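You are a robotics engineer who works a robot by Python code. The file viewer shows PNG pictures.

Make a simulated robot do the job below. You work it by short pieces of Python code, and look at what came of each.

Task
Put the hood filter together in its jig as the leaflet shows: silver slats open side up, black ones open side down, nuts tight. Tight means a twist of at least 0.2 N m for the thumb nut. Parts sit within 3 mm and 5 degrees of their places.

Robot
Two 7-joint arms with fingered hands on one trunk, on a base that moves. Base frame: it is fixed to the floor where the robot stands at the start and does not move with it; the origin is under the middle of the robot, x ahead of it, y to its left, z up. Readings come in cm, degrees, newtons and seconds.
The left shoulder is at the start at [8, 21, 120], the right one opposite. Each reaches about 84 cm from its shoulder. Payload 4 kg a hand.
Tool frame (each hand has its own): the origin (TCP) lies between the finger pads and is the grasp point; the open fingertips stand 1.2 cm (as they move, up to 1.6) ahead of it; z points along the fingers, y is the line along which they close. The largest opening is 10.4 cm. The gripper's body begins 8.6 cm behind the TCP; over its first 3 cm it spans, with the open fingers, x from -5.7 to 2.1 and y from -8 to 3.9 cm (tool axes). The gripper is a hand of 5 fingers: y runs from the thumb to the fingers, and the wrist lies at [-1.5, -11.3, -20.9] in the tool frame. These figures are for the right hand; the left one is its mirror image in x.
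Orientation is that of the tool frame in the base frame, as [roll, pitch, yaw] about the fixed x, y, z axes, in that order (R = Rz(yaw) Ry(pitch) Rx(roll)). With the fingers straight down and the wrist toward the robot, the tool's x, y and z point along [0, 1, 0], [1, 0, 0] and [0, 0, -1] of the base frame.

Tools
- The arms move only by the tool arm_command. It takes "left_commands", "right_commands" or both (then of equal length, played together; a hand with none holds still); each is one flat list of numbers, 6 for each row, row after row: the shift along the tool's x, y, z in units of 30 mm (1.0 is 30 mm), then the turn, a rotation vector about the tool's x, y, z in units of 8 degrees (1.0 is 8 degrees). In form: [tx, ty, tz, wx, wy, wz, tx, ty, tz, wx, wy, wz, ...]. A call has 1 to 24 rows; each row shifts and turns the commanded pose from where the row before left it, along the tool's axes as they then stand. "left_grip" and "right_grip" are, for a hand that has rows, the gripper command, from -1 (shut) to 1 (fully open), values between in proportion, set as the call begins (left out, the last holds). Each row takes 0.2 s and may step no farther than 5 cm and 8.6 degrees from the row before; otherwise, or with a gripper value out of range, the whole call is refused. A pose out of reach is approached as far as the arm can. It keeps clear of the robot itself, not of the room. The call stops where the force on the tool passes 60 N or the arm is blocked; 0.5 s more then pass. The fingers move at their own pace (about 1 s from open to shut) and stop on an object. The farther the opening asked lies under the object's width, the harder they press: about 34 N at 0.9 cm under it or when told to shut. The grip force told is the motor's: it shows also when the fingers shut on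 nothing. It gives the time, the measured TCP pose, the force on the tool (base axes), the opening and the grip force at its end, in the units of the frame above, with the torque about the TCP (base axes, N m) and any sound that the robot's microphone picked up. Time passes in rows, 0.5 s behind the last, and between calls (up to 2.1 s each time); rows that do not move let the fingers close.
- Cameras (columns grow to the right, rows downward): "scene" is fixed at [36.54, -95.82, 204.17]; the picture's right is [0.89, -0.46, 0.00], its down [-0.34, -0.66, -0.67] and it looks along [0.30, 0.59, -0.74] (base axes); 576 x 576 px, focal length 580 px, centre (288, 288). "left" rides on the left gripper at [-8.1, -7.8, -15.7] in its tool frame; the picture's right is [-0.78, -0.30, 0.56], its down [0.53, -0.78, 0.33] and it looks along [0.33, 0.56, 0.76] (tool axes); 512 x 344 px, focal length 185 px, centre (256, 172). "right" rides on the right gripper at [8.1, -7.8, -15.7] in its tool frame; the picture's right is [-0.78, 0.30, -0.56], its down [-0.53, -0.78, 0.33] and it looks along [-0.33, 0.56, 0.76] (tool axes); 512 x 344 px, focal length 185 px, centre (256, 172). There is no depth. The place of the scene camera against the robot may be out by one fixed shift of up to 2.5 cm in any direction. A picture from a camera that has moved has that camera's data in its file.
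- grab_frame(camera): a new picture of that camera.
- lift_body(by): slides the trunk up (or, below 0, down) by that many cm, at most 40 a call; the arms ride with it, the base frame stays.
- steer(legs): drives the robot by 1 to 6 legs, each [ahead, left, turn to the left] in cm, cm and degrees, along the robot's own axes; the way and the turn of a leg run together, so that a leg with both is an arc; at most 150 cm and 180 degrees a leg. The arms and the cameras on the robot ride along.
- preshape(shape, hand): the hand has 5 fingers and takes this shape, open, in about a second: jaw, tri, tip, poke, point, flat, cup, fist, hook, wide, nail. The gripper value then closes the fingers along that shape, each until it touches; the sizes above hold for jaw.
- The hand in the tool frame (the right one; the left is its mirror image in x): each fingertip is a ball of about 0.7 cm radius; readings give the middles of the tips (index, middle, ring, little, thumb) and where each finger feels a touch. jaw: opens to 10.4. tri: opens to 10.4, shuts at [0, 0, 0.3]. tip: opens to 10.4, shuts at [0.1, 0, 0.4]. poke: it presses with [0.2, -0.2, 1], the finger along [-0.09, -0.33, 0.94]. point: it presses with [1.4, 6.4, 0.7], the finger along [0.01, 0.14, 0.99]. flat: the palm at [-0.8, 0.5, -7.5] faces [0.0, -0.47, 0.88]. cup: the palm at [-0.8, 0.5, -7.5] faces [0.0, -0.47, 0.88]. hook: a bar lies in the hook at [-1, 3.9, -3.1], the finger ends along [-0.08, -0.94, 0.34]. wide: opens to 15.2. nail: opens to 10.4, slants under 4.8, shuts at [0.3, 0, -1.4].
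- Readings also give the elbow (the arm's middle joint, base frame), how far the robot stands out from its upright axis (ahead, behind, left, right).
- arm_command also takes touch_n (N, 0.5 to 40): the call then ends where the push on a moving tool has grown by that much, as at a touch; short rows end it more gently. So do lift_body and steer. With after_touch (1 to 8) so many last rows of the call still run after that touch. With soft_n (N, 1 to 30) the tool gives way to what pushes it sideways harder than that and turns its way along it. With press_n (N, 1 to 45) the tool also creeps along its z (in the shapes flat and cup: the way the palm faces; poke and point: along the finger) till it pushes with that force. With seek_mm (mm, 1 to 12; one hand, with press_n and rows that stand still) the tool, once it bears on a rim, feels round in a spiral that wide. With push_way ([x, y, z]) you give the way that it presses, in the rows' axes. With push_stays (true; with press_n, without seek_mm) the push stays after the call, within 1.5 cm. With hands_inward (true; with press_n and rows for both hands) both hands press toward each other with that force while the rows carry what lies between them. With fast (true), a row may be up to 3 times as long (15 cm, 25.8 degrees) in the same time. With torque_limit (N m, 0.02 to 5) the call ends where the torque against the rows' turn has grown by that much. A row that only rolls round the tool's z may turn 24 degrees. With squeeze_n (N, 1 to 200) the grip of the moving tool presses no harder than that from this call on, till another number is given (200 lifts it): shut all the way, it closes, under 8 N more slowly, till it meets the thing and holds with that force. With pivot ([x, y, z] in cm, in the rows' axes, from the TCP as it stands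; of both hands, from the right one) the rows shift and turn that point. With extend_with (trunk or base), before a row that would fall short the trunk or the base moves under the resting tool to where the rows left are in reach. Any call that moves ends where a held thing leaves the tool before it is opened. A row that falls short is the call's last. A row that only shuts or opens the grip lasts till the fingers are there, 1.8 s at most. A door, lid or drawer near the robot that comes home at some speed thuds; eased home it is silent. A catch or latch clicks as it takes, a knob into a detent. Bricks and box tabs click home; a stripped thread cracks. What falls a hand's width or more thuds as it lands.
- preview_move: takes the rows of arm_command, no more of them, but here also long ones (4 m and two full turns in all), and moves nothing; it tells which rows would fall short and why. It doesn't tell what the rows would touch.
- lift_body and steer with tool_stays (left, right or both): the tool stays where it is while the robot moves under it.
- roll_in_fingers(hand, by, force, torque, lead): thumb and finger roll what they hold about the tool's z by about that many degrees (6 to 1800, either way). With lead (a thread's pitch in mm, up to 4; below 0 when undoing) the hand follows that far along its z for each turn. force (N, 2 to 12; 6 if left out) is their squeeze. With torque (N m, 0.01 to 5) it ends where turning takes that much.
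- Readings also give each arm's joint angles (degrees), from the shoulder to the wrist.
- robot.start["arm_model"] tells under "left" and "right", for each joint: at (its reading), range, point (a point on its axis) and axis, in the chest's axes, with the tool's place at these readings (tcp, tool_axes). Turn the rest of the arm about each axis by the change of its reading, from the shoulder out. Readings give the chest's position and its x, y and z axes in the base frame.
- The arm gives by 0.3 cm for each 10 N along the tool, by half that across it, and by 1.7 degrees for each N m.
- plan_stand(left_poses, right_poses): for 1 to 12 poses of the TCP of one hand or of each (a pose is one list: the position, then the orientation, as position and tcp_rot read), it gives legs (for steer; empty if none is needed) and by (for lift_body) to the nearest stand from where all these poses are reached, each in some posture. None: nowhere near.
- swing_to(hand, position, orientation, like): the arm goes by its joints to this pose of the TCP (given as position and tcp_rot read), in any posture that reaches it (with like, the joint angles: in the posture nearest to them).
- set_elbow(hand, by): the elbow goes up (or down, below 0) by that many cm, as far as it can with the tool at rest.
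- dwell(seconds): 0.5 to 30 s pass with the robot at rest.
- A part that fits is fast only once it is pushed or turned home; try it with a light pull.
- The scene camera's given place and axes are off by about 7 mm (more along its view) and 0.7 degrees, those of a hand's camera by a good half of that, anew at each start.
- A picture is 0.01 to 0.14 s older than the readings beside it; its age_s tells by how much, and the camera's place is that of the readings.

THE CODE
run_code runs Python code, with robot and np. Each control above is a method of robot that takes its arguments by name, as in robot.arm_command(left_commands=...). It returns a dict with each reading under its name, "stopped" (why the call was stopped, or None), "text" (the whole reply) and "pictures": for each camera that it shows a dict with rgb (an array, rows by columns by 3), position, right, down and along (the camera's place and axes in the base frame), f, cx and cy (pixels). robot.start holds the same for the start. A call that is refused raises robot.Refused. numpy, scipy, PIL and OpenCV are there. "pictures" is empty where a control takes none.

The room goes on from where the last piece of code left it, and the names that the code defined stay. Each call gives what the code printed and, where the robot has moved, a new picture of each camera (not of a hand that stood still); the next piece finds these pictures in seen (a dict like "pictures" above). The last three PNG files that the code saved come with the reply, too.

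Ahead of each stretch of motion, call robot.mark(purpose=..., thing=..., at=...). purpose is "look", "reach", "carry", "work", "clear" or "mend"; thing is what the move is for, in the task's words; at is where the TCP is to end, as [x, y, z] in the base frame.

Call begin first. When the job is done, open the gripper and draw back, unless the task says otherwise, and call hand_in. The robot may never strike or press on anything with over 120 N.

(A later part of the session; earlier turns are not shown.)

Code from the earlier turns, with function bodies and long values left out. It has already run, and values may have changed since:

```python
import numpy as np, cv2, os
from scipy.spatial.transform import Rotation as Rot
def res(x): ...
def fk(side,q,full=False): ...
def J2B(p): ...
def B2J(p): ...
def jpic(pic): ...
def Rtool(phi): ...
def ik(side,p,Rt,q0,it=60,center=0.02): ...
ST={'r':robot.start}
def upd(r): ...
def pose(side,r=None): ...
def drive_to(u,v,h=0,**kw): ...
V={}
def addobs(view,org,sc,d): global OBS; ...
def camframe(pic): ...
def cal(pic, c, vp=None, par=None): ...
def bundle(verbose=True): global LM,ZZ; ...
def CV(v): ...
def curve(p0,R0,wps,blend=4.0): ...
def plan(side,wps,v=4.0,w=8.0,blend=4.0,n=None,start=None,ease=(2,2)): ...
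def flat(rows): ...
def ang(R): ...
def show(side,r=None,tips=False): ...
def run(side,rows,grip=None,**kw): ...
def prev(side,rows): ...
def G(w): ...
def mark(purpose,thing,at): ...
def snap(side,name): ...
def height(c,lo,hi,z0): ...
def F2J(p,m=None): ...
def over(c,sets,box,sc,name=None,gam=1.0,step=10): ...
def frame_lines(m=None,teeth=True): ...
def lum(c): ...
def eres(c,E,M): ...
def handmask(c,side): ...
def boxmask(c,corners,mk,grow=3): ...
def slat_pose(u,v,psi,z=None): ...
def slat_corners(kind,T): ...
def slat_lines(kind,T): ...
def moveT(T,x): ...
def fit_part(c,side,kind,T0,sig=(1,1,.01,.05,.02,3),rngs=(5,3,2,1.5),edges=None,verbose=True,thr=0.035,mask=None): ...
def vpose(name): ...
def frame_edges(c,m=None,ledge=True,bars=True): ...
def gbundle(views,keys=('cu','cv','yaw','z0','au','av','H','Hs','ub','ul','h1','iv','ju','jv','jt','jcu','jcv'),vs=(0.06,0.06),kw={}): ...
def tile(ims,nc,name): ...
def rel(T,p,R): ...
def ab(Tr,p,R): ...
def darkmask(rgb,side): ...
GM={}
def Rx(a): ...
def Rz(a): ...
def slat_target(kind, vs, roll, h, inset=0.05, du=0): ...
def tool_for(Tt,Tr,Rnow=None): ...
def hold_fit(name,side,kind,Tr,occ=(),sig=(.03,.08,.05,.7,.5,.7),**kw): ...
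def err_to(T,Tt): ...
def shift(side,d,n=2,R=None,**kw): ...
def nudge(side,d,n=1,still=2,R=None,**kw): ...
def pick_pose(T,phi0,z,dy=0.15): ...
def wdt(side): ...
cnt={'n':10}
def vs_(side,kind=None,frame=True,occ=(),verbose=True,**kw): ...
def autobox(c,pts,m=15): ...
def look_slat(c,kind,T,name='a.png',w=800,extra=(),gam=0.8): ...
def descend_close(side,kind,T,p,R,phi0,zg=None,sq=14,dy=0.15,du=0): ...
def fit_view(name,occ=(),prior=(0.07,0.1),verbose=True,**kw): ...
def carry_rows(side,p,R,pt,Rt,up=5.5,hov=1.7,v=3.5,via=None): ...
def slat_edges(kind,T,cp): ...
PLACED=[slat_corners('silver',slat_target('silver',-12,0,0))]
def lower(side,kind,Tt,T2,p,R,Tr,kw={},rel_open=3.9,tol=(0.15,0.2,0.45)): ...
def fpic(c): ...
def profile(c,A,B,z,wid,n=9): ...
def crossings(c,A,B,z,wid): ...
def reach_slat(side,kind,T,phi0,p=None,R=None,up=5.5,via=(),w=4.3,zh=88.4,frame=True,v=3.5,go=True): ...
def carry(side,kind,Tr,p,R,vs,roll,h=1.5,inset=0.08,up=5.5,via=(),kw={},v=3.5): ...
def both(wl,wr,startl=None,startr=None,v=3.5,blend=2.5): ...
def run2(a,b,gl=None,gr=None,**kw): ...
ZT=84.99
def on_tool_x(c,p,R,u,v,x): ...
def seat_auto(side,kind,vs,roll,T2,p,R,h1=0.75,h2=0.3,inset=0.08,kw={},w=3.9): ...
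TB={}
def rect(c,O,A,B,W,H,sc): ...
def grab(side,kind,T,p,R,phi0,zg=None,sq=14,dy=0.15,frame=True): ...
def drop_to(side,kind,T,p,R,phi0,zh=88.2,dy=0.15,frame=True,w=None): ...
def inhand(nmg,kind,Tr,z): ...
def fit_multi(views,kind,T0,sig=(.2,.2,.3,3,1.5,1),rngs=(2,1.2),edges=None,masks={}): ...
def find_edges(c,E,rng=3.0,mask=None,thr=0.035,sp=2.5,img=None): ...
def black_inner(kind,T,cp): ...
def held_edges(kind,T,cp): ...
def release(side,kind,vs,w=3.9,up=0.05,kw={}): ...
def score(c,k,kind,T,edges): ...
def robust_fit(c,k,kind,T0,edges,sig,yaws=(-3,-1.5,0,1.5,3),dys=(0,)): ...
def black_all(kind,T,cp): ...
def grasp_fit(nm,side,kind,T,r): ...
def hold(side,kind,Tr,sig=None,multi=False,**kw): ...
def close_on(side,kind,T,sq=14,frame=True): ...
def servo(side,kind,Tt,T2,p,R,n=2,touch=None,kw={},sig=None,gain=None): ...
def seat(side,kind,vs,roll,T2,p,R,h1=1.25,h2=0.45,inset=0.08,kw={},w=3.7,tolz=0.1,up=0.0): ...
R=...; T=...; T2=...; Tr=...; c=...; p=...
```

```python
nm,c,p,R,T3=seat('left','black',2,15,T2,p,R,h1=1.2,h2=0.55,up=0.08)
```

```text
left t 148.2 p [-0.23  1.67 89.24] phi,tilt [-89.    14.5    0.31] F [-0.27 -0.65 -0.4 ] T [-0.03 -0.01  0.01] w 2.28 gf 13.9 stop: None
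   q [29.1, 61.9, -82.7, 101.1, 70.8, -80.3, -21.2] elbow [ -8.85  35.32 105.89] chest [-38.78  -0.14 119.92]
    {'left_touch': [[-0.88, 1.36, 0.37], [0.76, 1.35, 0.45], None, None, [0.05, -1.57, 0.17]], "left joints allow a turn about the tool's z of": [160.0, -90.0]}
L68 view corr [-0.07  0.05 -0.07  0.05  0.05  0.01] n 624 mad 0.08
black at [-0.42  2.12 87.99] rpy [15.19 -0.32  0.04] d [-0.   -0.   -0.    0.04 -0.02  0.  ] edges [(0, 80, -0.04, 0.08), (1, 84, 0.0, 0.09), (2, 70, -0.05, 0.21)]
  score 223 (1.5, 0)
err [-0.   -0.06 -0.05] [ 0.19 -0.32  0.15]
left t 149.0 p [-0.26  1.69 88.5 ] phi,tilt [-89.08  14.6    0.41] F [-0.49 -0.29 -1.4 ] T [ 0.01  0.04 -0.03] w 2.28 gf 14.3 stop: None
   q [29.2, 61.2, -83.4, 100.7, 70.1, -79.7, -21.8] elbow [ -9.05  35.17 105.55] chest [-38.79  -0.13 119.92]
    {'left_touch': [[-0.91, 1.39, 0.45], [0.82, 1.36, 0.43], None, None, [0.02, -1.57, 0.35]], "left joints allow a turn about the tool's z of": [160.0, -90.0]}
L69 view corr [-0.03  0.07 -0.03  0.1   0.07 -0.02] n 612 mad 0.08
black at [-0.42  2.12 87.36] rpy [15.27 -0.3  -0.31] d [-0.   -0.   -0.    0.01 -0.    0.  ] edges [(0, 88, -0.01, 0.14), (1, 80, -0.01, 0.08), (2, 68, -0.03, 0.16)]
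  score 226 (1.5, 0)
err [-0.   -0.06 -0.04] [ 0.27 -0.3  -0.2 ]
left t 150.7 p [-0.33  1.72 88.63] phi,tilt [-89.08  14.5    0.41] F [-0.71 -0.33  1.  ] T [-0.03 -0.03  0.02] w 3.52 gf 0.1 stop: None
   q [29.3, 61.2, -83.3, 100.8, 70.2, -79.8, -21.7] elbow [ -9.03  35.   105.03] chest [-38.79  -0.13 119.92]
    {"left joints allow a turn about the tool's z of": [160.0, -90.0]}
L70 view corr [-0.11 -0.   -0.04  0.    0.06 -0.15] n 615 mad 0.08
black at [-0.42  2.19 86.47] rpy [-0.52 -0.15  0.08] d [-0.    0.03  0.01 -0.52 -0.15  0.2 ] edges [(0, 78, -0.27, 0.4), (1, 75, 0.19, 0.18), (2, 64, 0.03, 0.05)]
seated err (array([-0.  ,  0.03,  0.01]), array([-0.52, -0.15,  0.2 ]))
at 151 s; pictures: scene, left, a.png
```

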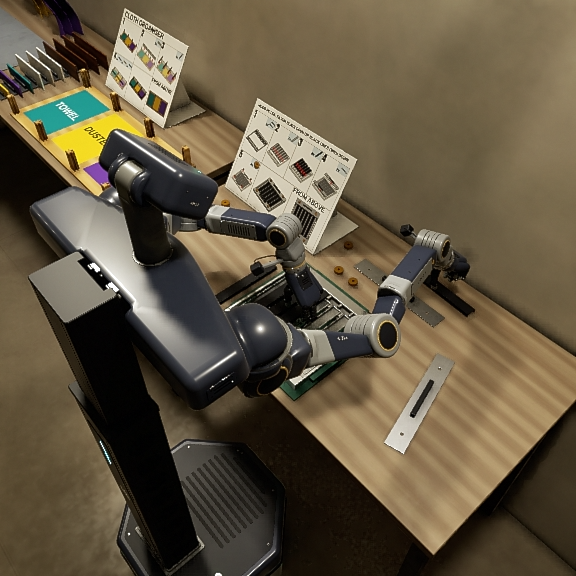

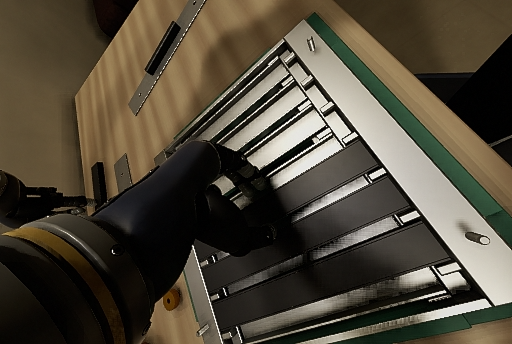

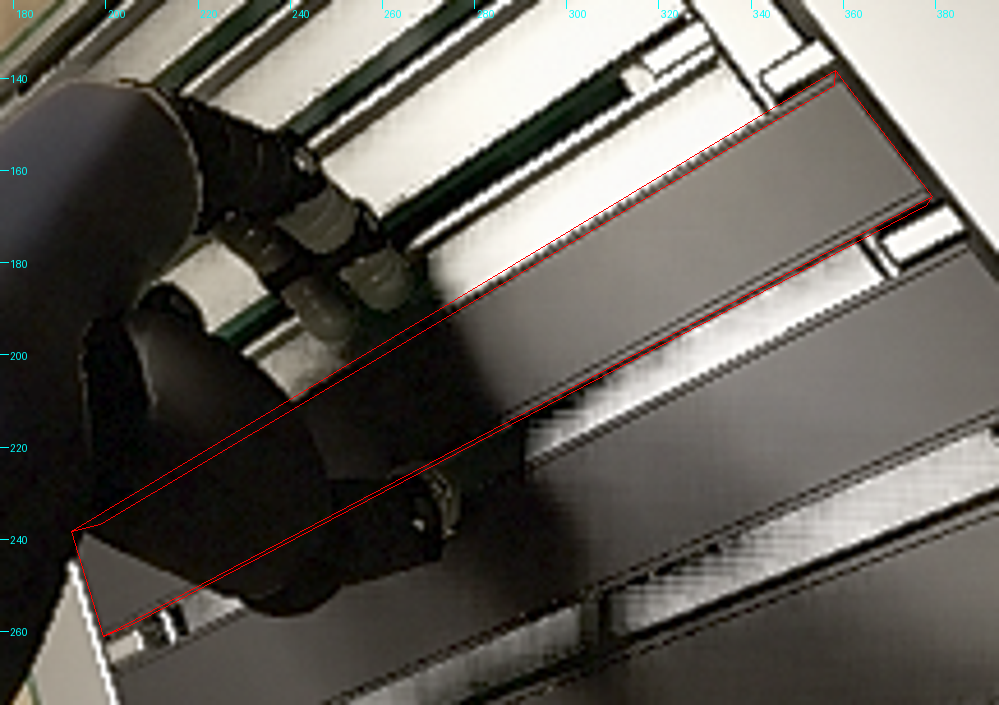

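```python
TB['B1']=fit_part(CV('L65'),'L','black',TB['B1'],rngs=(3,2,1.5))
nm,c,p,R,T=reach_slat('left','black',TB['B1'],-90,p,R,up=5.0,w=4.3,zh=88.3,v=4.3,frame=False)
if np.linalg.norm(T[0]-TB['B1'][0])<0.4:
    nm,c,p,R,T,Tr=grab('left','black',T,p,R,-90,dy=0.05,frame=False);nmB1=nm
    nm,c,p,R,T2=carry('left','black',Tr,p,R,-2,15,h=1.7,v=4.3)
```

```text
black at [-0.29 52.29 85.  ] rpy [-0.    0.   -2.57] d [0.2  0.09 0.01 0.   0.   0.29] edges [(0, 105, 0.16, 0.18), (1, 4, 0.19, 0.04), (2, 183, 0.05, 0.14), (3, 20, 0.07, 0.11)]
16 every row is in reach
left t 154.4 p [ 0.04 52.34 88.45] phi,tilt [-92.68  -0.    -0.2 ] F [ 0.41 -0.    0.1 ] T [ 0.04 -0.01 -0.02] w 4.01 gf 0.1 stop: None
   q [72.9, 73.5, -77.0, 40.6, 100.1, -106.9, -122.3] elbow [-24.34  48.69 111.06] chest [-38.74   0.03 120.03]
    {"left joints allow a turn about the tool's z of": [50.0, -200.0]}
tool [ 0.06 52.33 88.43] [-92.74  -0.05  -0.28] wanted [-0.3  52.14 88.3 ]
black at [-0.35 52.32 85.  ] rpy [-0.    0.   -2.41] d [-0.06  0.02  0.    0.   -0.    0.17] edges [(0, 67, 0.01, 0.3), (1, 17, 0.01, 0.05), (2, 64, -0.01, 0.08), (3, 1, 1.11, 0.0)]
left t 155.8 p [-0.42 52.18 86.21] phi,tilt [-92.58   0.     0.2 ] F [ 1.06 -0.28  1.6 ] T [-0.   -0.01  0.03] w 4.01 gf 0.1 stop: None
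   q [73.9, 71.0, -77.3, 41.0, 98.6, -105.0, -123.5] elbow [-24.4   48.63 110.04] chest [-38.75  -0.   120.04]
    {'left_touch': [[-1.26, 2.97, 1.14], [1.32, 2.7, 1.17], None, None, None], "left joints allow a turn about the tool's z of": [50.0, -210.0]}
left t 156.9 p [-0.38 52.22 86.2 ] phi,tilt [-92.48   0.1    0.1 ] F [-0.34  0.29  2.3 ] T [-0.02  0.05  0.  ] w 2.5 gf 14.3 stop: None
   q [73.8, 71.1, -77.3, 40.9, 98.5, -105.0, -123.5] elbow [-24.4   48.63 110.04] chest [-38.74   0.04 120.03]
    {'left_mean force': [-0.22, -0.11, 2.85], 'left_touch': [[-0.95, 1.42, 0.63], [0.86, 1.4, 0.33], None, None, [0.02, -1.61, 0.39]], 'right_mean force': [-0.06, 0.26, 0.02], "left joints allow a turn about the tool's z of": [50.0, -210.0]}
black at [-0.43 52.39 84.99] rpy [-0.03  0.2  -2.8 ] d [ 0.    0.    0.01 -0.    0.04 -0.02] edges [(0, 88, -0.03, 0.09), (1, 75, 0.14, 0.15), (2, 70, 0.12, 0.1), (3, 17, 0.01, 0.06)]
  score 233 (0, 0)
in hand [ 0.18 -0.16  1.23] [179.9   -0.2    0.42] touch y -0.10
16 every row is in reach
left t 161.2 p [-0.4  -2.17 89.7 ] phi,tilt [-89.84  15.2    0.52] F [-0.07  0.12  0.3 ] T [-0.   -0.01 -0.01] w 2.45 gf 14.5 stop: None
   q [20.9, 68.7, -85.9, 97.2, 74.4, -75.3, -15.8] elbow [ -5.55  32.59 109.04] chest [-38.72  -0.16 119.95]
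    {'left_touch': [[-0.8, 1.36, 0.35], [0.83, 1.37, 0.39], None, None, [0.03, -1.7, 0.27]], "left joints allow a turn about the tool's z of": [110.0, -150.0]}
L73 view corr [-0.06 -0.03 -0.05 -0.06  0.15 -0.1 ] n 443 mad 0.07
black at [-0.39 -1.74 88.49] rpy [15.17 -0.09 -0.33] d [-0.    0.   -0.    0.01 -0.01  0.01] edges [(0, 74, -0.02, 0.22), (1, 82, 0.01, 0.11), (2, 64, -0.03, 0.21)]
  score 207 (0, 0)
err (array([ 0.03,  0.08, -0.06]), array([ 0.17, -0.1 , -0.21]))
at 161 s; pictures: scene, left, b.png, a.png
```

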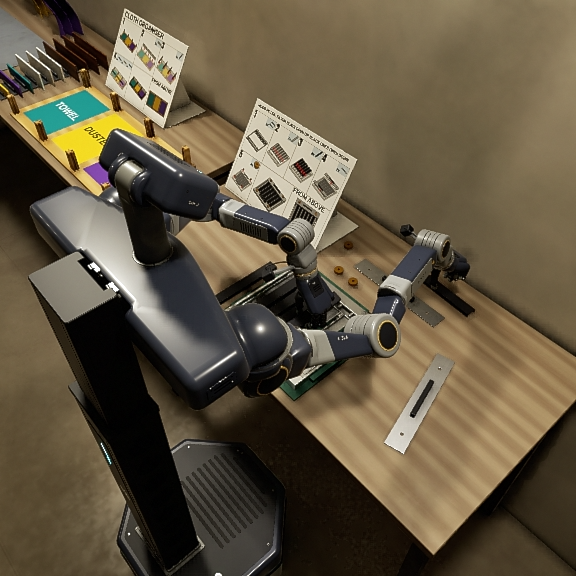

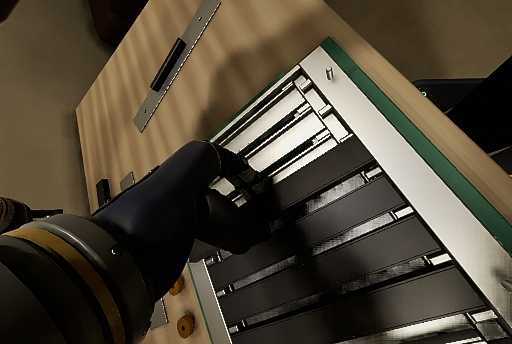

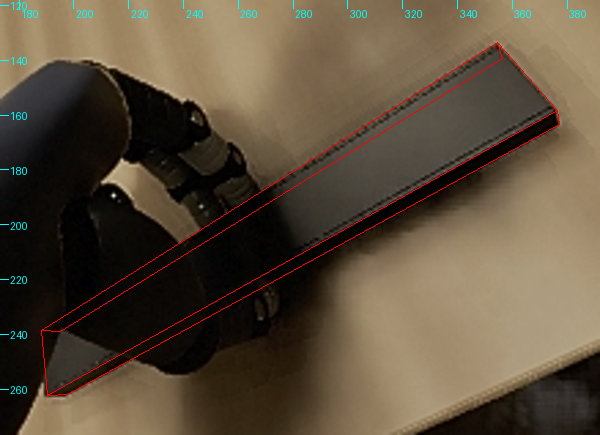

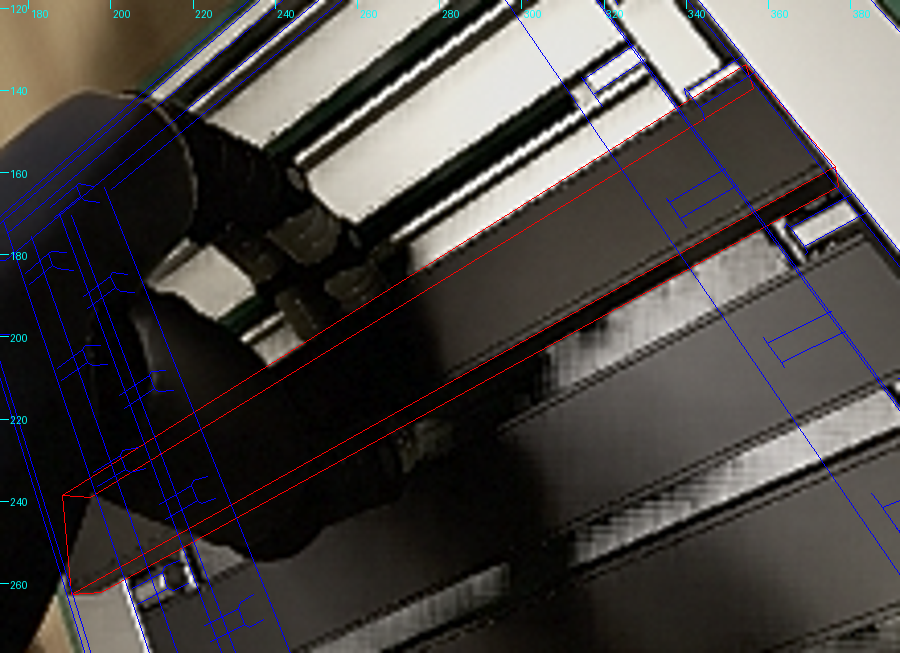

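```python
nm,c,p,R,T3=seat('left','black',-2,15,T2,p,R,h1=0.58,h2=0.58,up=0.08,tolz=0.2)
```

```text
left t 162.1 p [-0.47 -2.28 88.76] phi,tilt [-89.37  15.3    0.41] F [ 0.49  0.7  -0.4 ] T [-0.02 -0.04  0.03] w 2.45 gf 14.0 stop: None
   q [21.0, 67.5, -86.8, 96.7, 73.1, -74.3, -15.7] elbow [ -5.82  32.65 108.41] chest [-38.73  -0.17 119.95]
    {'left_touch': [[-0.77, 1.39, 0.38], [0.8, 1.37, 0.41], None, None, [-0.02, -1.53, 0.31]], "left joints allow a turn about the tool's z of": [110.0, -150.0]}
L74 view corr [ 0.05 -0.04  0.05 -0.02  0.06 -0.05] n 458 mad 0.08
black at [-0.44 -1.81 87.48] rpy [15.73 -0.15 -0.47] d [-0.    0.   -0.    0.1  -0.05  0.02] edges [(0, 79, -0.06, 0.19), (1, 79, -0.01, 0.1), (2, 69, -0.16, 0.24)]
  score 202 (0, 0)
err [-0.01  0.01  0.06] [ 0.73 -0.15 -0.36]
left t 163.6 p [-0.5  -2.31 88.74] phi,tilt [-89.37  15.3    0.41] F [ 0.12 -0.34  0.  ] T [-0.01  0.01  0.01] w 3.66 gf 0.1 stop: None
   q [20.8, 67.6, -86.7, 96.6, 73.2, -74.4, -15.6] elbow [ -5.3   32.35 108.65] chest [-38.73  -0.17 119.95]
    {"left joints allow a turn about the tool's z of": [110.0, -150.0]}
L75 view corr [ 0.03  0.01 -0.11  0.01  0.15 -0.08] n 466 mad 0.08
black at [-0.42 -1.83 86.48] rpy [-0.47 -0.05 -0.32] d [-0.    0.02  0.02 -0.47 -0.05 -0.21] edges [(0, 80, -0.28, 0.42), (1, 70, 0.18, 0.07), (2, 64, 0.03, 0.04)]
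seated err (array([0.  , 0.02, 0.02]), array([-0.47, -0.05, -0.21]))
at 164 s; pictures: scene, left, a.png
```

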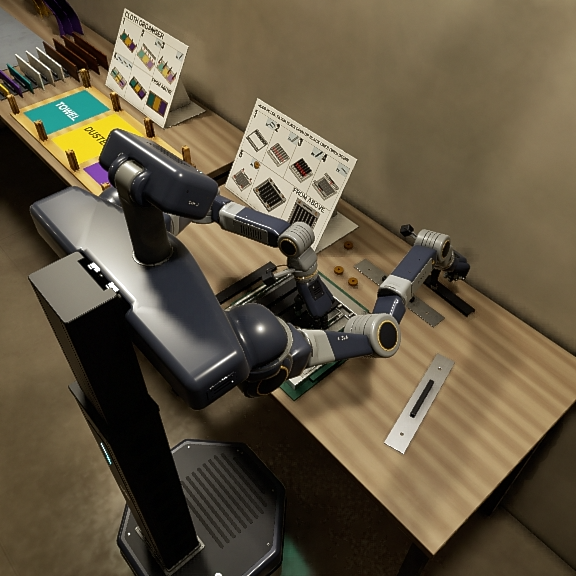

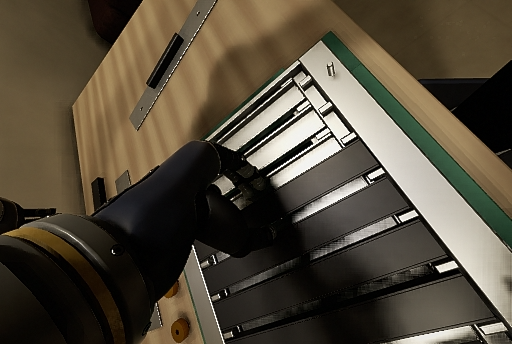

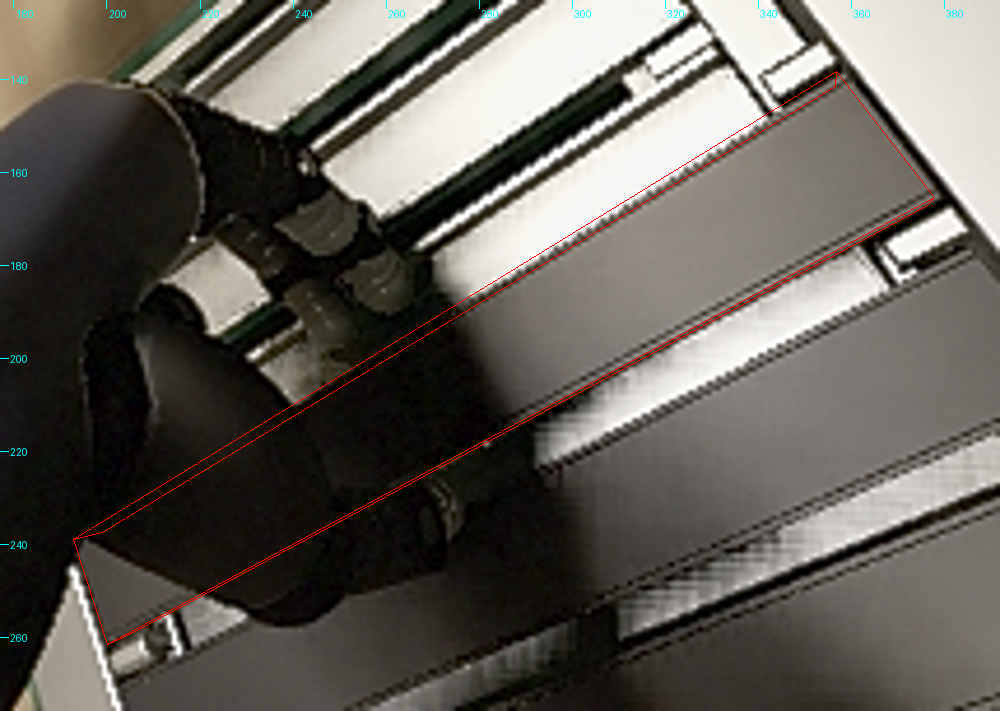

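```python
pk=np.array([10,49,95.]);mark('clear','black slat',pk)
rows=plan('left',[(p+[0,0,5],R),(pk,Rtool(-50))],v=4.3,start=(p,R),blend=2.5);tx=prev('left',rows);print(len(rows),tx.split('\n')[0])
if tx.startswith('every row'):
    r=run('left',rows);show('left')
    nml,cl,pl,Rl=vs_('left',frame=False)
    nm,c,p,R=vs_('right',frame=False);T=fit_part(c,'R','black',TB['B6']);print(p)
    if np.linalg.norm(T[0]-TB['B6'][0])<0.3:
        mark('reach','black slat',[36.5,-16.3,86.26])
        nm,c,p,R,T,Tr=grab('right','black',T,p,R,0,dy=0.05,frame=False)
        nm,c,p,R,T2=carry('right','black',Tr,p,R,-10,0,h=1.8,inset=0,via=[],v=4)
```

```text
15 every row is in reach
left t 167.8 p [10.02 49.06 94.8 ] phi,tilt [-49.98  -0.1   -0.4 ] F [ 0.37  0.21 -0.1 ] T [-0.    0.03  0.03] w 3.66 gf 0.0 stop: None
   q [73.0, 73.0, -65.9, 55.0, 97.5, -87.3, -71.5] elbow [-24.25  48.48 110.19] chest [-38.81  -0.01 120.  ]
    {"left joints allow a turn about the tool's z of": [50.0, -230.0]}
black at [ 36.55 -16.24  84.99] rpy [ 0.   0.  86.6] d [ 0.03 -0.08 -0.    0.    0.   -0.05] edges [(0, 70, -0.13, 0.07), (1, 5, 0.95, 0.14), (2, 84, -0.1, 0.08), (3, 18, 0.02, 0.06)]
[ 36.54 -16.49  88.72]
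right t 169.3 p [ 36.51 -16.29  86.32] phi,tilt [-3.38  0.    0.2 ] F [0.66 0.14 0.2 ] T [ 0.01 -0.   -0.02] w 3.93 gf 0.1 stop: None
   q [4.7, 67.6, -42.6, 26.1, 27.2, -52.0, 20.1] elbow [ -4.01 -25.26 107.2 ] chest [-38.81   0.   120.  ]
    {"right joints allow a turn about the tool's z of": [30.0, -30.0]}
right t 171.0 p [ 36.51 -16.33  86.31] phi,tilt [-3.48  0.1   0.2 ] F [ 0.08  0.29 -0.4 ] T [-0.02  0.01  0.  ] w 2.55 gf 14.2 stop: None
   q [4.7, 67.6, -42.6, 26.2, 27.2, -52.0, 20.1] elbow [ -4.4  -24.91 107.26] chest [-38.8   -0.01 120.  ]
    {'left_mean force': [0.05, 0.06, -0.07], 'right_mean force': [0.02, -0.1, 0.0], 'right_touch': [[0.89, 1.51, 0.41], [-0.94, 1.5, 0.41], None, None, [0.01, -1.49, 0.25]], "right joints allow a turn about the tool's z of": [30.0, -30.0]}
black at [ 36.6  -16.31  84.96] rpy [ 0.    0.03 86.6 ] d [ 0.   -0.   -0.    0.    0.01 -0.  ] edges [(0, 100, -0.01, 0.11), (1, 90, -0.02, 0.09), (2, 17, -0.03, 0.2), (3, 18, -0.01, 0.07)]
  score 215 (0, 0)
in hand [0.04 0.03 1.34] [179.96  -0.45  -0.22] touch y 0.01
16 every row is in reach
right t 174.6 p [-0.56 -9.75 89.53] phi,tilt [89.42  0.1   0.4 ] F [ 0.09 -0.85  0.6 ] T [-0.01  0.    0.  ] w 2.55 gf 14.0 stop: None
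   q [44.3, 33.8, -58.6, 104.9, 65.9, -99.1, -51.1] elbow [-21.35 -33.52  94.38] chest [-38.78  -0.05 119.95]
    {'right_touch': [[0.8, 1.54, 0.39], [-0.86, 1.44, 0.38], None, None, [-0.02, -1.54, 0.3]], "right joints allow a turn about the tool's z of": [120.0, -160.0]}
R79 view corr [-0.1  -0.03  0.03 -0.07  0.    0.16] n 551 mad 0.13
black at [-0.63 -9.72 88.27] rpy [   0.     -0.21 -179.98] d [ 0.   -0.    0.   -0.03 -0.02  0.01] edges [(0, 100, 0.09, 0.18), (1, 89, -0.06, 0.08), (2, 64, 0.03, 0.11)]
  score 235 (0, 0)
err (array([-0.19,  0.13,  0.02]), array([-0.  ,  0.21,  0.14]))
at 175 s; pictures: scene, right, left, b.png, a.png
```

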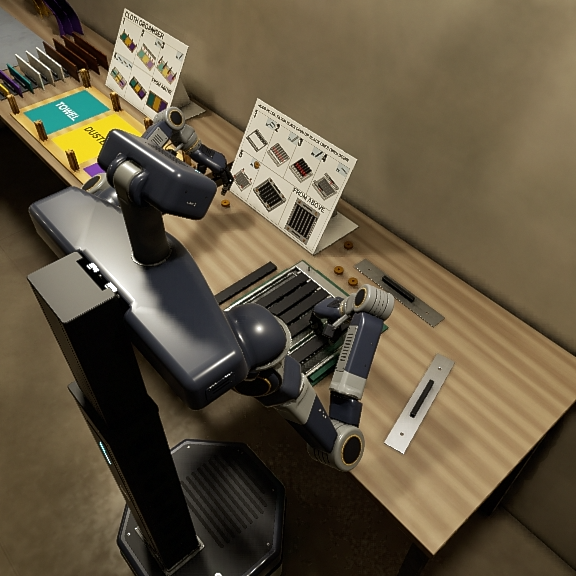

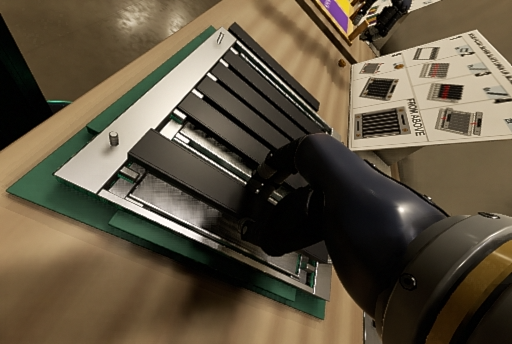

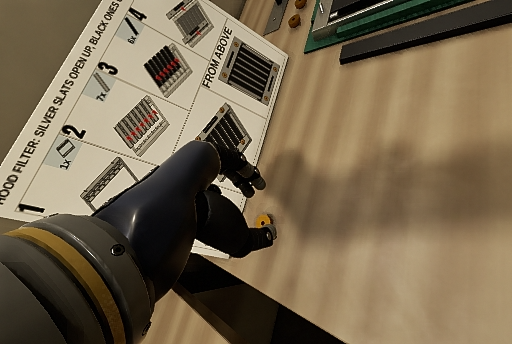

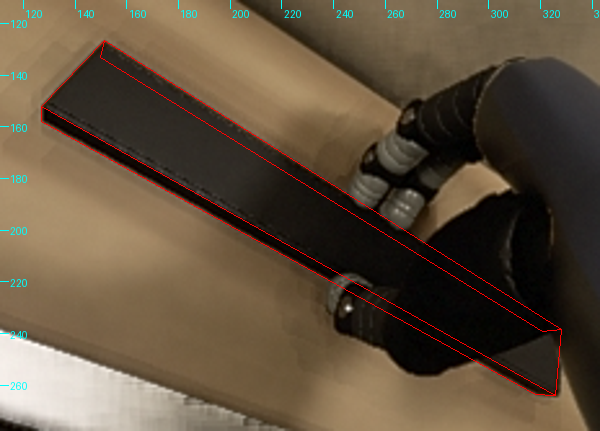

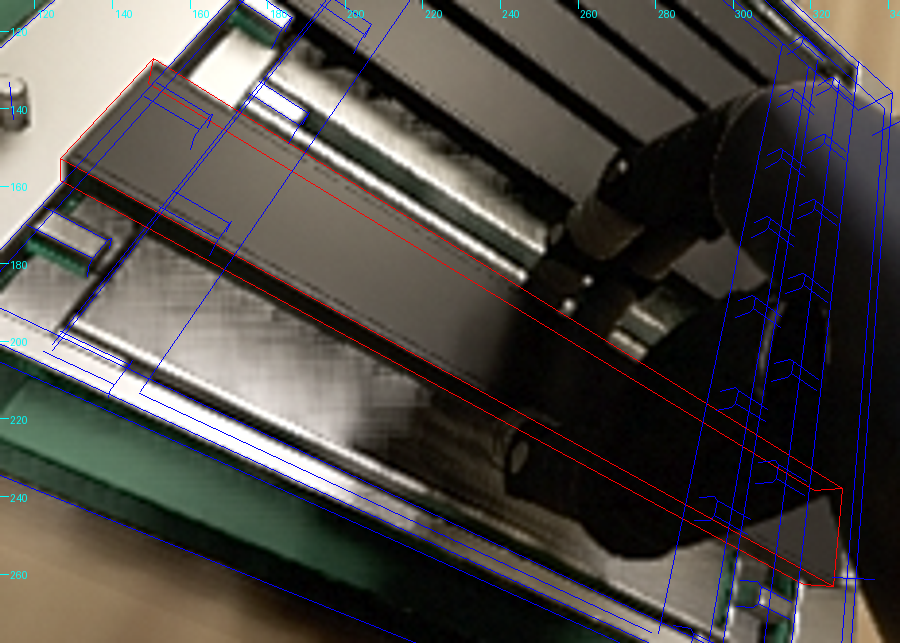

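```python
nm,c,p,R,T3=seat('right','black',-10,0,T2,p,R,h1=1.25,h2=0.58,inset=0)
```

```text
right t 175.3 p [-0.25 -9.89 88.99] phi,tilt [89.32  0.1   0.4 ] F [ 0.26 -0.17 -0.9 ] T [-0.01  0.   -0.01] w 2.55 gf 14.3 stop: None
   q [44.8, 33.1, -59.0, 104.3, 65.2, -98.7, -52.3] elbow [-21.62 -33.53  94.1 ] chest [-38.78  -0.05 119.95]
    {'right_touch': [[0.8, 1.48, 0.35], [-0.91, 1.52, 0.42], None, None, [-0.03, -1.44, 0.32]], "right joints allow a turn about the tool's z of": [120.0, -160.0]}
R80 view corr [-0.06  0.01 -0.04 -0.01  0.05  0.06] n 549 mad 0.14
black at [-0.48 -9.88 87.69] rpy [ -0.09  -0.25 179.91] d [ 0.   -0.    0.   -0.02 -0.02  0.01] edges [(0, 100, 0.08, 0.14), (1, 86, -0.08, 0.06), (2, 66, 0.02, 0.13)]
  score 236 (0, 0)
err [-0.04 -0.03 -0.01] [0.09 0.25 0.03]
right t 176.0 p [ -0.33 -10.01  88.44] phi,tilt [89.32  0.1   0.4 ] F [-1.46 -0.44  0.1 ] T [ 0.03 -0.02  0.01] w 2.55 gf 14.2 stop: None
   q [45.1, 32.4, -59.4, 103.7, 64.5, -98.2, -53.2] elbow [-21.92 -33.58  94.04] chest [-38.81  -0.05 119.95]
    {'right_touch': [[0.73, 1.5, 0.37], [-0.93, 1.49, 0.43], None, None, [0.0, -1.49, 0.29]], "right joints allow a turn about the tool's z of": [120.0, -160.0]}
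R81 view corr [-0.02 -0.1  -0.14 -0.05  0.03  0.02] n 563 mad 0.14
black at [-0.44 -9.86 87.12] rpy [   0.32   -0.06 -179.55] d [ 0.    0.   -0.    0.07  0.03 -0.01] edges [(0, 99, 0.04, 0.12), (1, 89, -0.12, 0.06), (2, 62, -0.1, 0.07)]
  score 234 (0, 0)
err [ 0.   -0.02  0.09] [-0.32  0.06  0.57]
right t 177.5 p [-0.17 -9.89 88.3 ] phi,tilt [89.32  0.6   0.2 ] F [-0.89  0.54  0.4 ] T [ 0.01 -0.02 -0.01] w 3.64 gf 0.1 stop: None
   q [45.0, 32.4, -59.6, 103.8, 64.1, -98.1, -53.3] elbow [-21.92 -33.58  94.04] chest [-38.78  -0.04 119.95]
    {'left_mean force': [-0.26, 0.0, -0.05], 'right_mean force': [-0.52, -0.43, -0.23], "right joints allow a turn about the tool's z of": [120.0, -160.0]}
R82 view corr [-0.    0.04 -0.15 -0.06  0.   -0.03] n 567 mad 0.14
black at [-0.44 -9.9  86.46] rpy [0.24 0.21 0.11] d [ 0.   -0.06  0.    0.24  0.21  0.23] edges [(0, 92, 0.09, 0.14), (1, 81, -0.07, 0.05), (2, 70, -0.0, 0.05)]
seated err (array([ 0.  , -0.06,  0.  ]), array([0.24, 0.21, 0.23]))
at 177 s; pictures: scene, right, a.png
```

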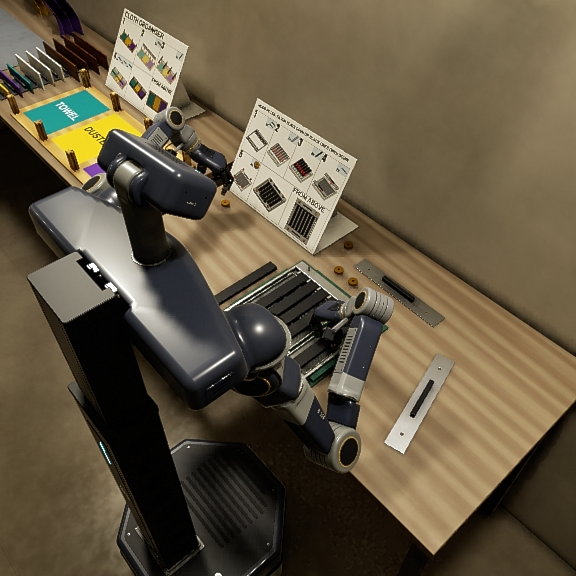

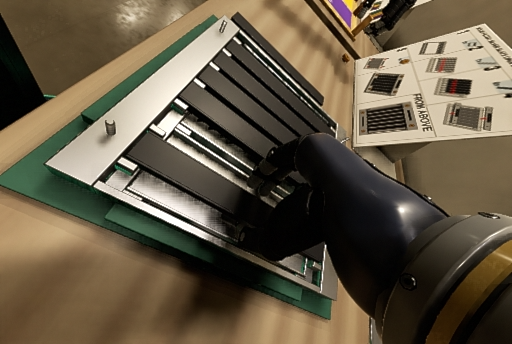

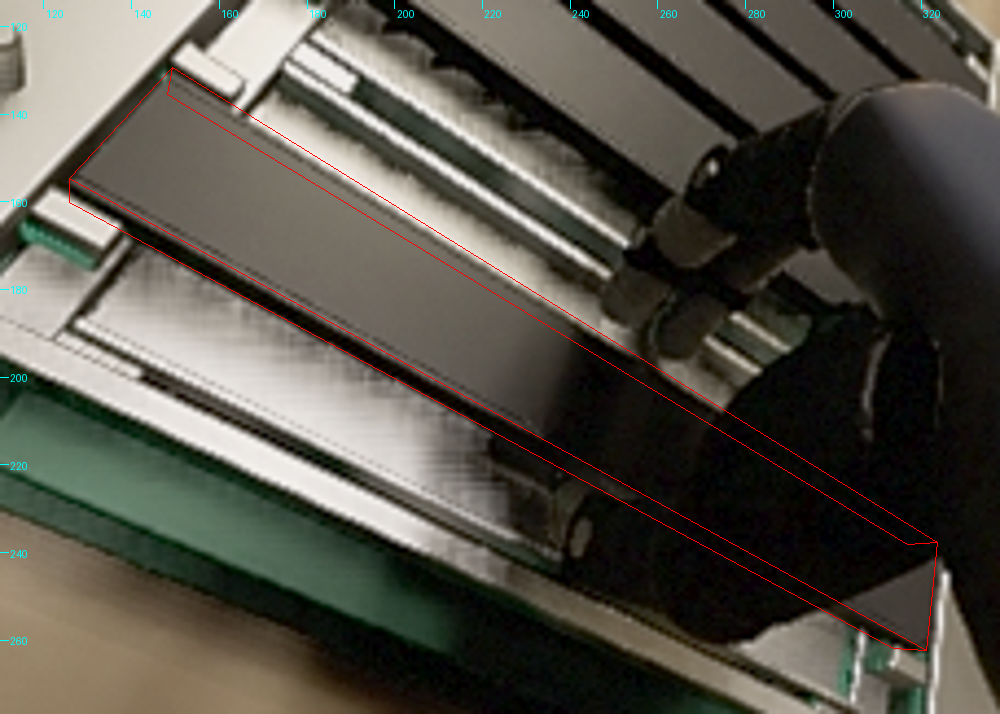

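```python
TB['B5']=fit_part(CV('L58'),'L','black',TB['B5'],rngs=(2,1.5))
nm,c,p,R,T=reach_slat('right','black',TB['B5'],90,p,R,up=5.0,w=4.0,zh=88.6,v=4)
if np.linalg.norm(T[0]-TB['B5'][0])<0.4:
    nm,c,p,R,T,Tr=grab('right','black',T,p,R,90,dy=0.3)
    nm,c,p,R,T2=carry('right','black',Tr,p,R,-6,0,h=2.0,inset=0,v=4)
```

```text
black at [-3.22 20.4  84.99] rpy [ 0.   -0.    0.02] d [-0.01  0.14 -0.    0.   -0.    0.29] edges [(0, 70, -0.01, 0.08), (1, 8, -0.0, 0.04), (2, 66, -0.01, 0.05)]
12 every row is in reach
right t 180.5 p [-3.39 20.4  88.66] phi,tilt [90.12  0.    0.1 ] F [-0.7   0.08  0.3 ] T [-0.03  0.02 -0.01] w 3.9 gf 0.2 stop: None
   q [-11.5, 49.8, -59.0, 80.6, 53.8, -70.8, -17.4] elbow [ -9.15 -18.98  99.99] chest [-38.85   0.07 119.85]
    {"right joints allow a turn about the tool's z of": [120.0, -90.0]}
R83 view corr [-0.03 -0.01 -0.    0.14  0.06  0.01] n 428 mad 0.11
tool [-3.42 20.56 88.69] [89.98 -0.2   0.16] wanted [-3.22 20.55 88.6 ]
black at [-3.26 20.35 84.99] rpy [-0.   -0.   -0.17] d [-0.04 -0.05  0.   -0.   -0.   -0.19] edges [(0, 65, -0.05, 0.09), (1, 18, 0.01, 0.08), (2, 68, -0.1, 0.23), (3, 8, 0.95, 0.11)]
right t 181.9 p [-3.14 20.48 86.28] phi,tilt [89.92 -0.1  -0.1 ] F [ 1.64 -0.84  1.  ] T [-0.03  0.01  0.04] w 3.91 gf 0.1 stop: None
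   q [-11.4, 47.4, -59.7, 78.3, 52.8, -67.8, -19.8] elbow [-10.06 -18.7   98.86] chest [-38.86   0.05 119.85]
    {'right_touch': [None, [-1.33, 2.51, 1.14], None, None, [0.32, -3.17, 1.22]], "right joints allow a turn about the tool's z of": [130.0, -90.0]}
right t 183.1 p [-3.18 20.44 86.26] phi,tilt [90.12  0.   -0.  ] F [-0.74 -0.84  1.9 ] T [-0.06  0.04  0.01] w 2.58 gf 14.6 stop: None
   q [-11.5, 47.5, -59.8, 78.3, 52.8, -68.0, -19.7] elbow [-10.06 -18.7   98.86] chest [-38.86   0.04 119.85]
    {'left_mean force': [0.21, 0.02, -0.13], 'right_mean force': [0.4, -0.23, 2.19], 'right_touch': [[0.84, 1.38, 0.39], [-0.88, 1.4, 0.36], None, None, [0.06, -1.85, 0.42]], "right joints allow a turn about the tool's z of": [130.0, -90.0]}
R84 view corr [-0.1  -0.05  0.06  0.17  0.07  0.03] n 434 mad 0.13
black at [-3.25 20.46 85.02] rpy [0.05 0.45 0.06] d [ 0.01 -0.    0.01  0.01  0.08  0.04] edges [(0, 101, 0.12, 0.14), (1, 89, 0.0, 0.05), (2, 72, 0.18, 0.06), (3, 18, -0.01, 0.07)]
  score 255 (0, 0)
in hand [ 0.01 -0.11  1.23] [179.93  -0.33 179.89] touch y -0.23
11 every row is in reach
right t 185.7 p [-0.31 -5.6  89.92] phi,tilt [89.72 -0.1  -0.4 ] F [-0.19  0.05 -0.7 ] T [-0.02  0.01  0.  ] w 2.44 gf 14.0 stop: None
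   q [37.9, 35.4, -60.4, 104.4, 64.1, -93.9, -46.1] elbow [-19.34 -32.32  95.1 ] chest [-38.75  -0.11 119.96]
    {'right_touch': [[0.87, 1.45, 0.35], [-0.97, 1.45, 0.36], None, None, [-0.02, -1.58, 0.31]], "right joints allow a turn about the tool's z of": [110.0, -160.0]}
R85 view corr [-0.01  0.03 -0.05  0.06  0.07 -0.04] n 634 mad 0.15
black at [-0.31 -5.71 88.57] rpy [ 0.38  0.06 -0.39] d [-0.   -0.    0.    0.07  0.04  0.01] edges [(0, 102, 0.09, 0.17), (1, 85, -0.04, 0.05), (2, 66, 0.13, 0.12)]
  score 234 (0, 0)
err (array([0.12, 0.14, 0.11]), array([ 0.38,  0.06, -0.27]))
at 186 s; pictures: scene, right, b.png, a.png
```

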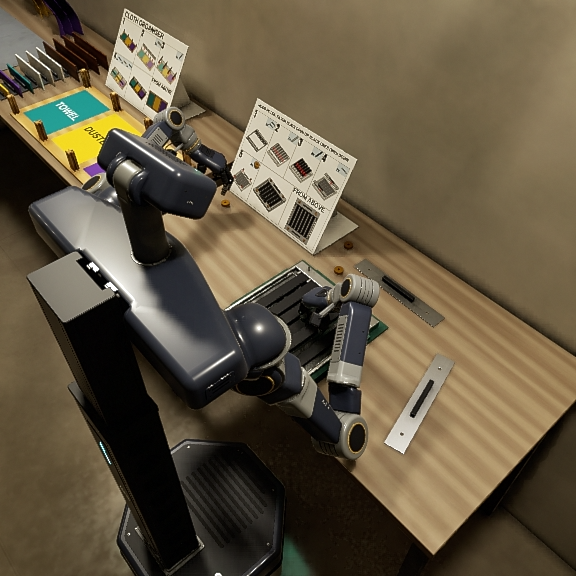

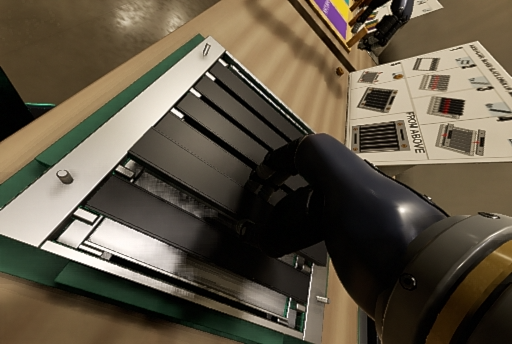

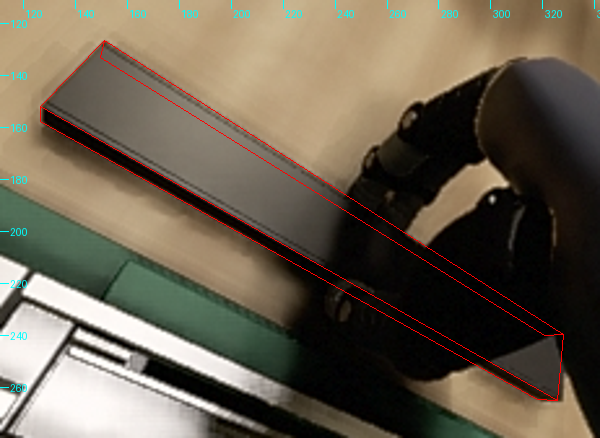

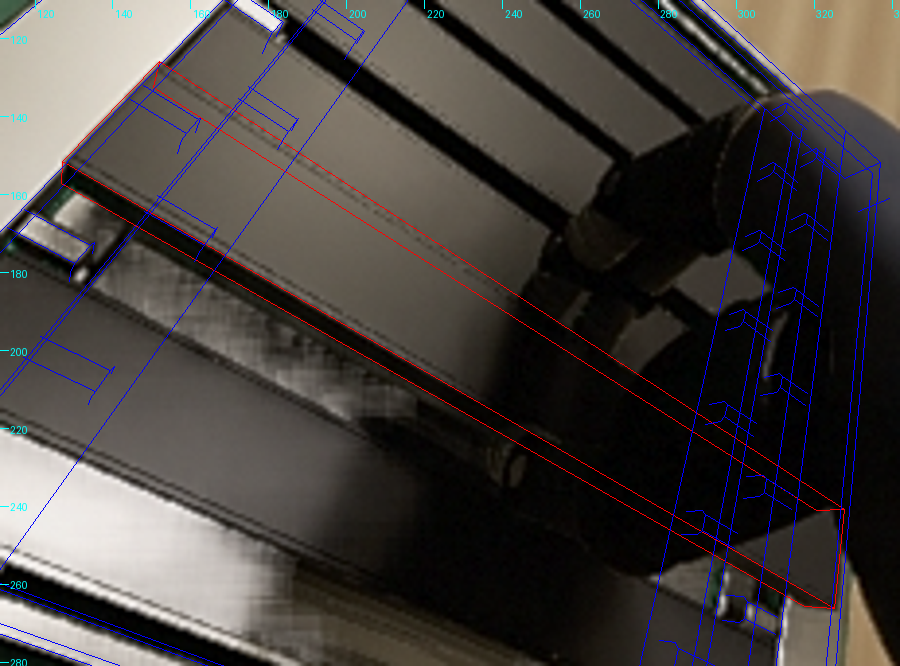

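```python
nm,c,p,R,T3=seat('right','black',-6,0,T2,p,R,h1=1.27,h2=1.22,inset=0,tolz=0.15)
```

```text
right t 186.8 p [-0.38 -5.77 88.89] phi,tilt [89.81  0.4  -0.9 ] F [-0.27 -0.24 -1.4 ] T [-0.01 -0.01  0.01] w 2.44 gf 13.9 stop: None
   q [38.9, 33.9, -61.6, 104.4, 62.5, -93.5, -47.5] elbow [-19.93 -32.5   94.72] chest [-38.76  -0.13 119.96]
    {'right_touch': [[0.89, 1.37, 0.39], [-0.89, 1.4, 0.44], None, None, [0.0, -1.68, 0.27]], "right joints allow a turn about the tool's z of": [110.0, -160.0]}
R86 view corr [ 0.03 -0.06  0.06  0.01 -0.04 -0.01] n 646 mad 0.16
black at [-0.43 -5.9  87.63] rpy [-0.01 -0.22 -0.39] d [-0.   -0.    0.   -0.    0.01  0.01] edges [(0, 102, 0.08, 0.15), (1, 85, -0.08, 0.05), (2, 66, -0.01, 0.13)]
  score 239 (0, 0)
err [ 0.01 -0.05 -0.1 ] [-0.01 -0.22 -0.27]
right t 188.5 p [-0.37 -5.79 88.97] phi,tilt [89.81  0.4  -0.9 ] F [-0.12 -1.62  2.4 ] T [0.09 0.02 0.  ] w 3.67 gf 0.1 stop: None
   q [38.9, 34.0, -61.4, 104.3, 62.7, -93.5, -47.5] elbow [-19.93 -32.5   94.72] chest [-38.8   -0.15 119.96]
    {'left_mean force': [0.1, -0.02, -0.05], 'right_mean force': [-0.04, -0.2, 0.65], 'right_touch': [[1.23, 2.69, 1.27], None, None, None, None], "right joints allow a turn about the tool's z of": [110.0, -160.0]}
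R87 view corr [-0.07  0.01  0.04 -0.07  0.03  0.03] n 659 mad 0.16
black at [-0.43 -5.85 86.46] rpy [-0.07  0.28 -0.07] d [ 0.   -0.01  0.01 -0.07  0.28  0.04] edges [(0, 89, 0.08, 0.11), (1, 77, -0.08, 0.05), (2, 52, 0.01, 0.07)]
seated err (array([ 0.  , -0.01,  0.01]), array([-0.07,  0.28,  0.04]))
at 188 s; pictures: scene, right, a.png
```

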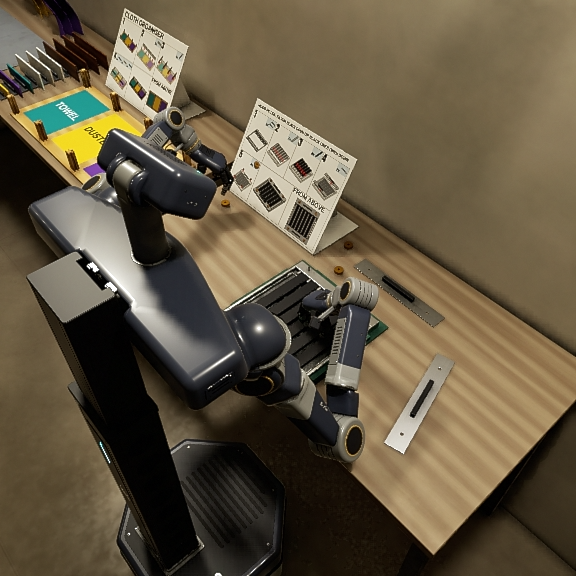

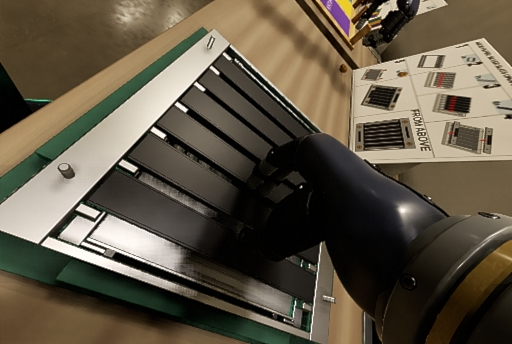

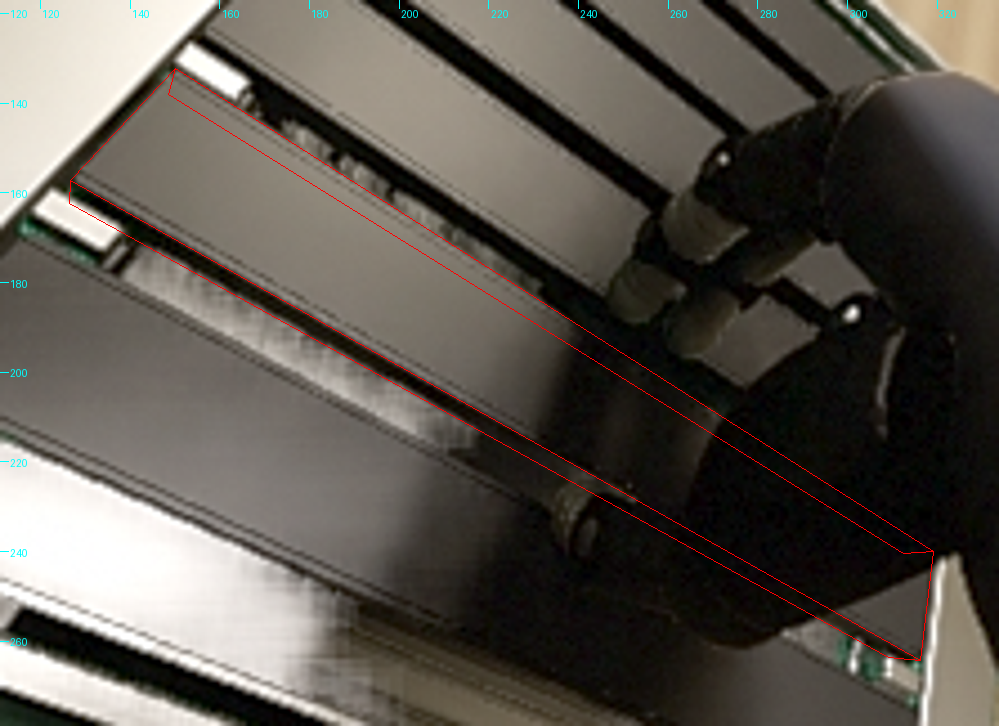

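```python
print([k for k in V])
SD=dict(L=29.2,W=4.7,t=0.16,hl=11.0,hw=1.1,hh=1.2,hx=10.5,hr=0.37)
def circle(cx,cy,z,r,n=16):
    a=np.linspace(0,2*np.pi,n+1);Pp=np.c_[cx+r*np.cos(a),cy+r*np.sin(a),np.full(n+1,z)];return np.stack([Pp[:-1],Pp[1:]],1)
def boxl(L,W,z0,z1):
    Ls=[]
    for b in(-1,1):
        for z in(z0,z1):Ls+=[[[-L/2,b*W/2,z],[L/2,b*W/2,z]],[[b*L/2,-W/2,z],[b*L/2,W/2,z]]]
        for a in(-1,1):Ls.append([[a*L/2,b*W/2,z0],[a*L/2,b*W/2,z1]])
    return np.array(Ls)
def strap_lines(T,d=None):
    d=d or SD;return np.concatenate([boxl(d['L'],d['W'],0,d['t']),boxl(d['hl'],d['hw'],d['t'],d['t']+d['hh']),circle(d['hx'],0,d['t'],d['hr']),circle(-d['hx'],0,d['t'],d['hr'])])@T[1].T+T[0]
T1=slat_pose(27.5,-9.35,89.3)
nB6=[k for k in V if k[0]=='R' and k[1:].isdigit() and 76<=int(k[1:])<=78];print(nB6)
over(CV('R18'),[(strap_lines(T1),(255,0,0))],(55,20,275,175),6,'a.png',gam=0.6)
over(CV('R78'),[(strap_lines(T1),(255,0,0))],(0,170,320,344),4.3,'b.png',gam=0.6)
```

```text
['R0', 'L0', 'S0', 'R1', 'L1', 'S1', 'R2', 'tmp', 'S2', 'R3', 'R4', 'R5', 'R6', 'R7', 'S3', 'L2', 'R8', 'R11', 'R12', 'R13', 'R14', 'R15', 'R16', 'R17', 'R18', 'R19', 'R20', 'R21', 'R22', 'L23', 'R24', 'L25', 'L26', 'L27', 'L28', 'L29', 'L30', 'L31', 'L32', 'L33', 'L34', 'L35', 'L36', 'R37', 'R38', 'R39', 'R40', 'R41', 'R42', 'R43', 'R44', 'R45', 'R46', 'R47', 'R48', 'R49', 'L50', 'R51', 'L52', 'S4', 'L53', 'L54', 'L55', 'L56', 'L57', 'L58', 'L59', 'L60', 'L61', 'L62', 'L63', 'L64', 'L65', 'L66', 'L67', 'L68', 'L69', 'L70', 'L71', 'L72', 'L73', 'L74', 'L75', 'L76', 'R77', 'R78', 'R79', 'R80', 'R81', 'R82', 'R83', 'R84', 'R85', 'R86', 'R87']
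['R77', 'R78']
at 188 s; pictures: a.png, b.png
```

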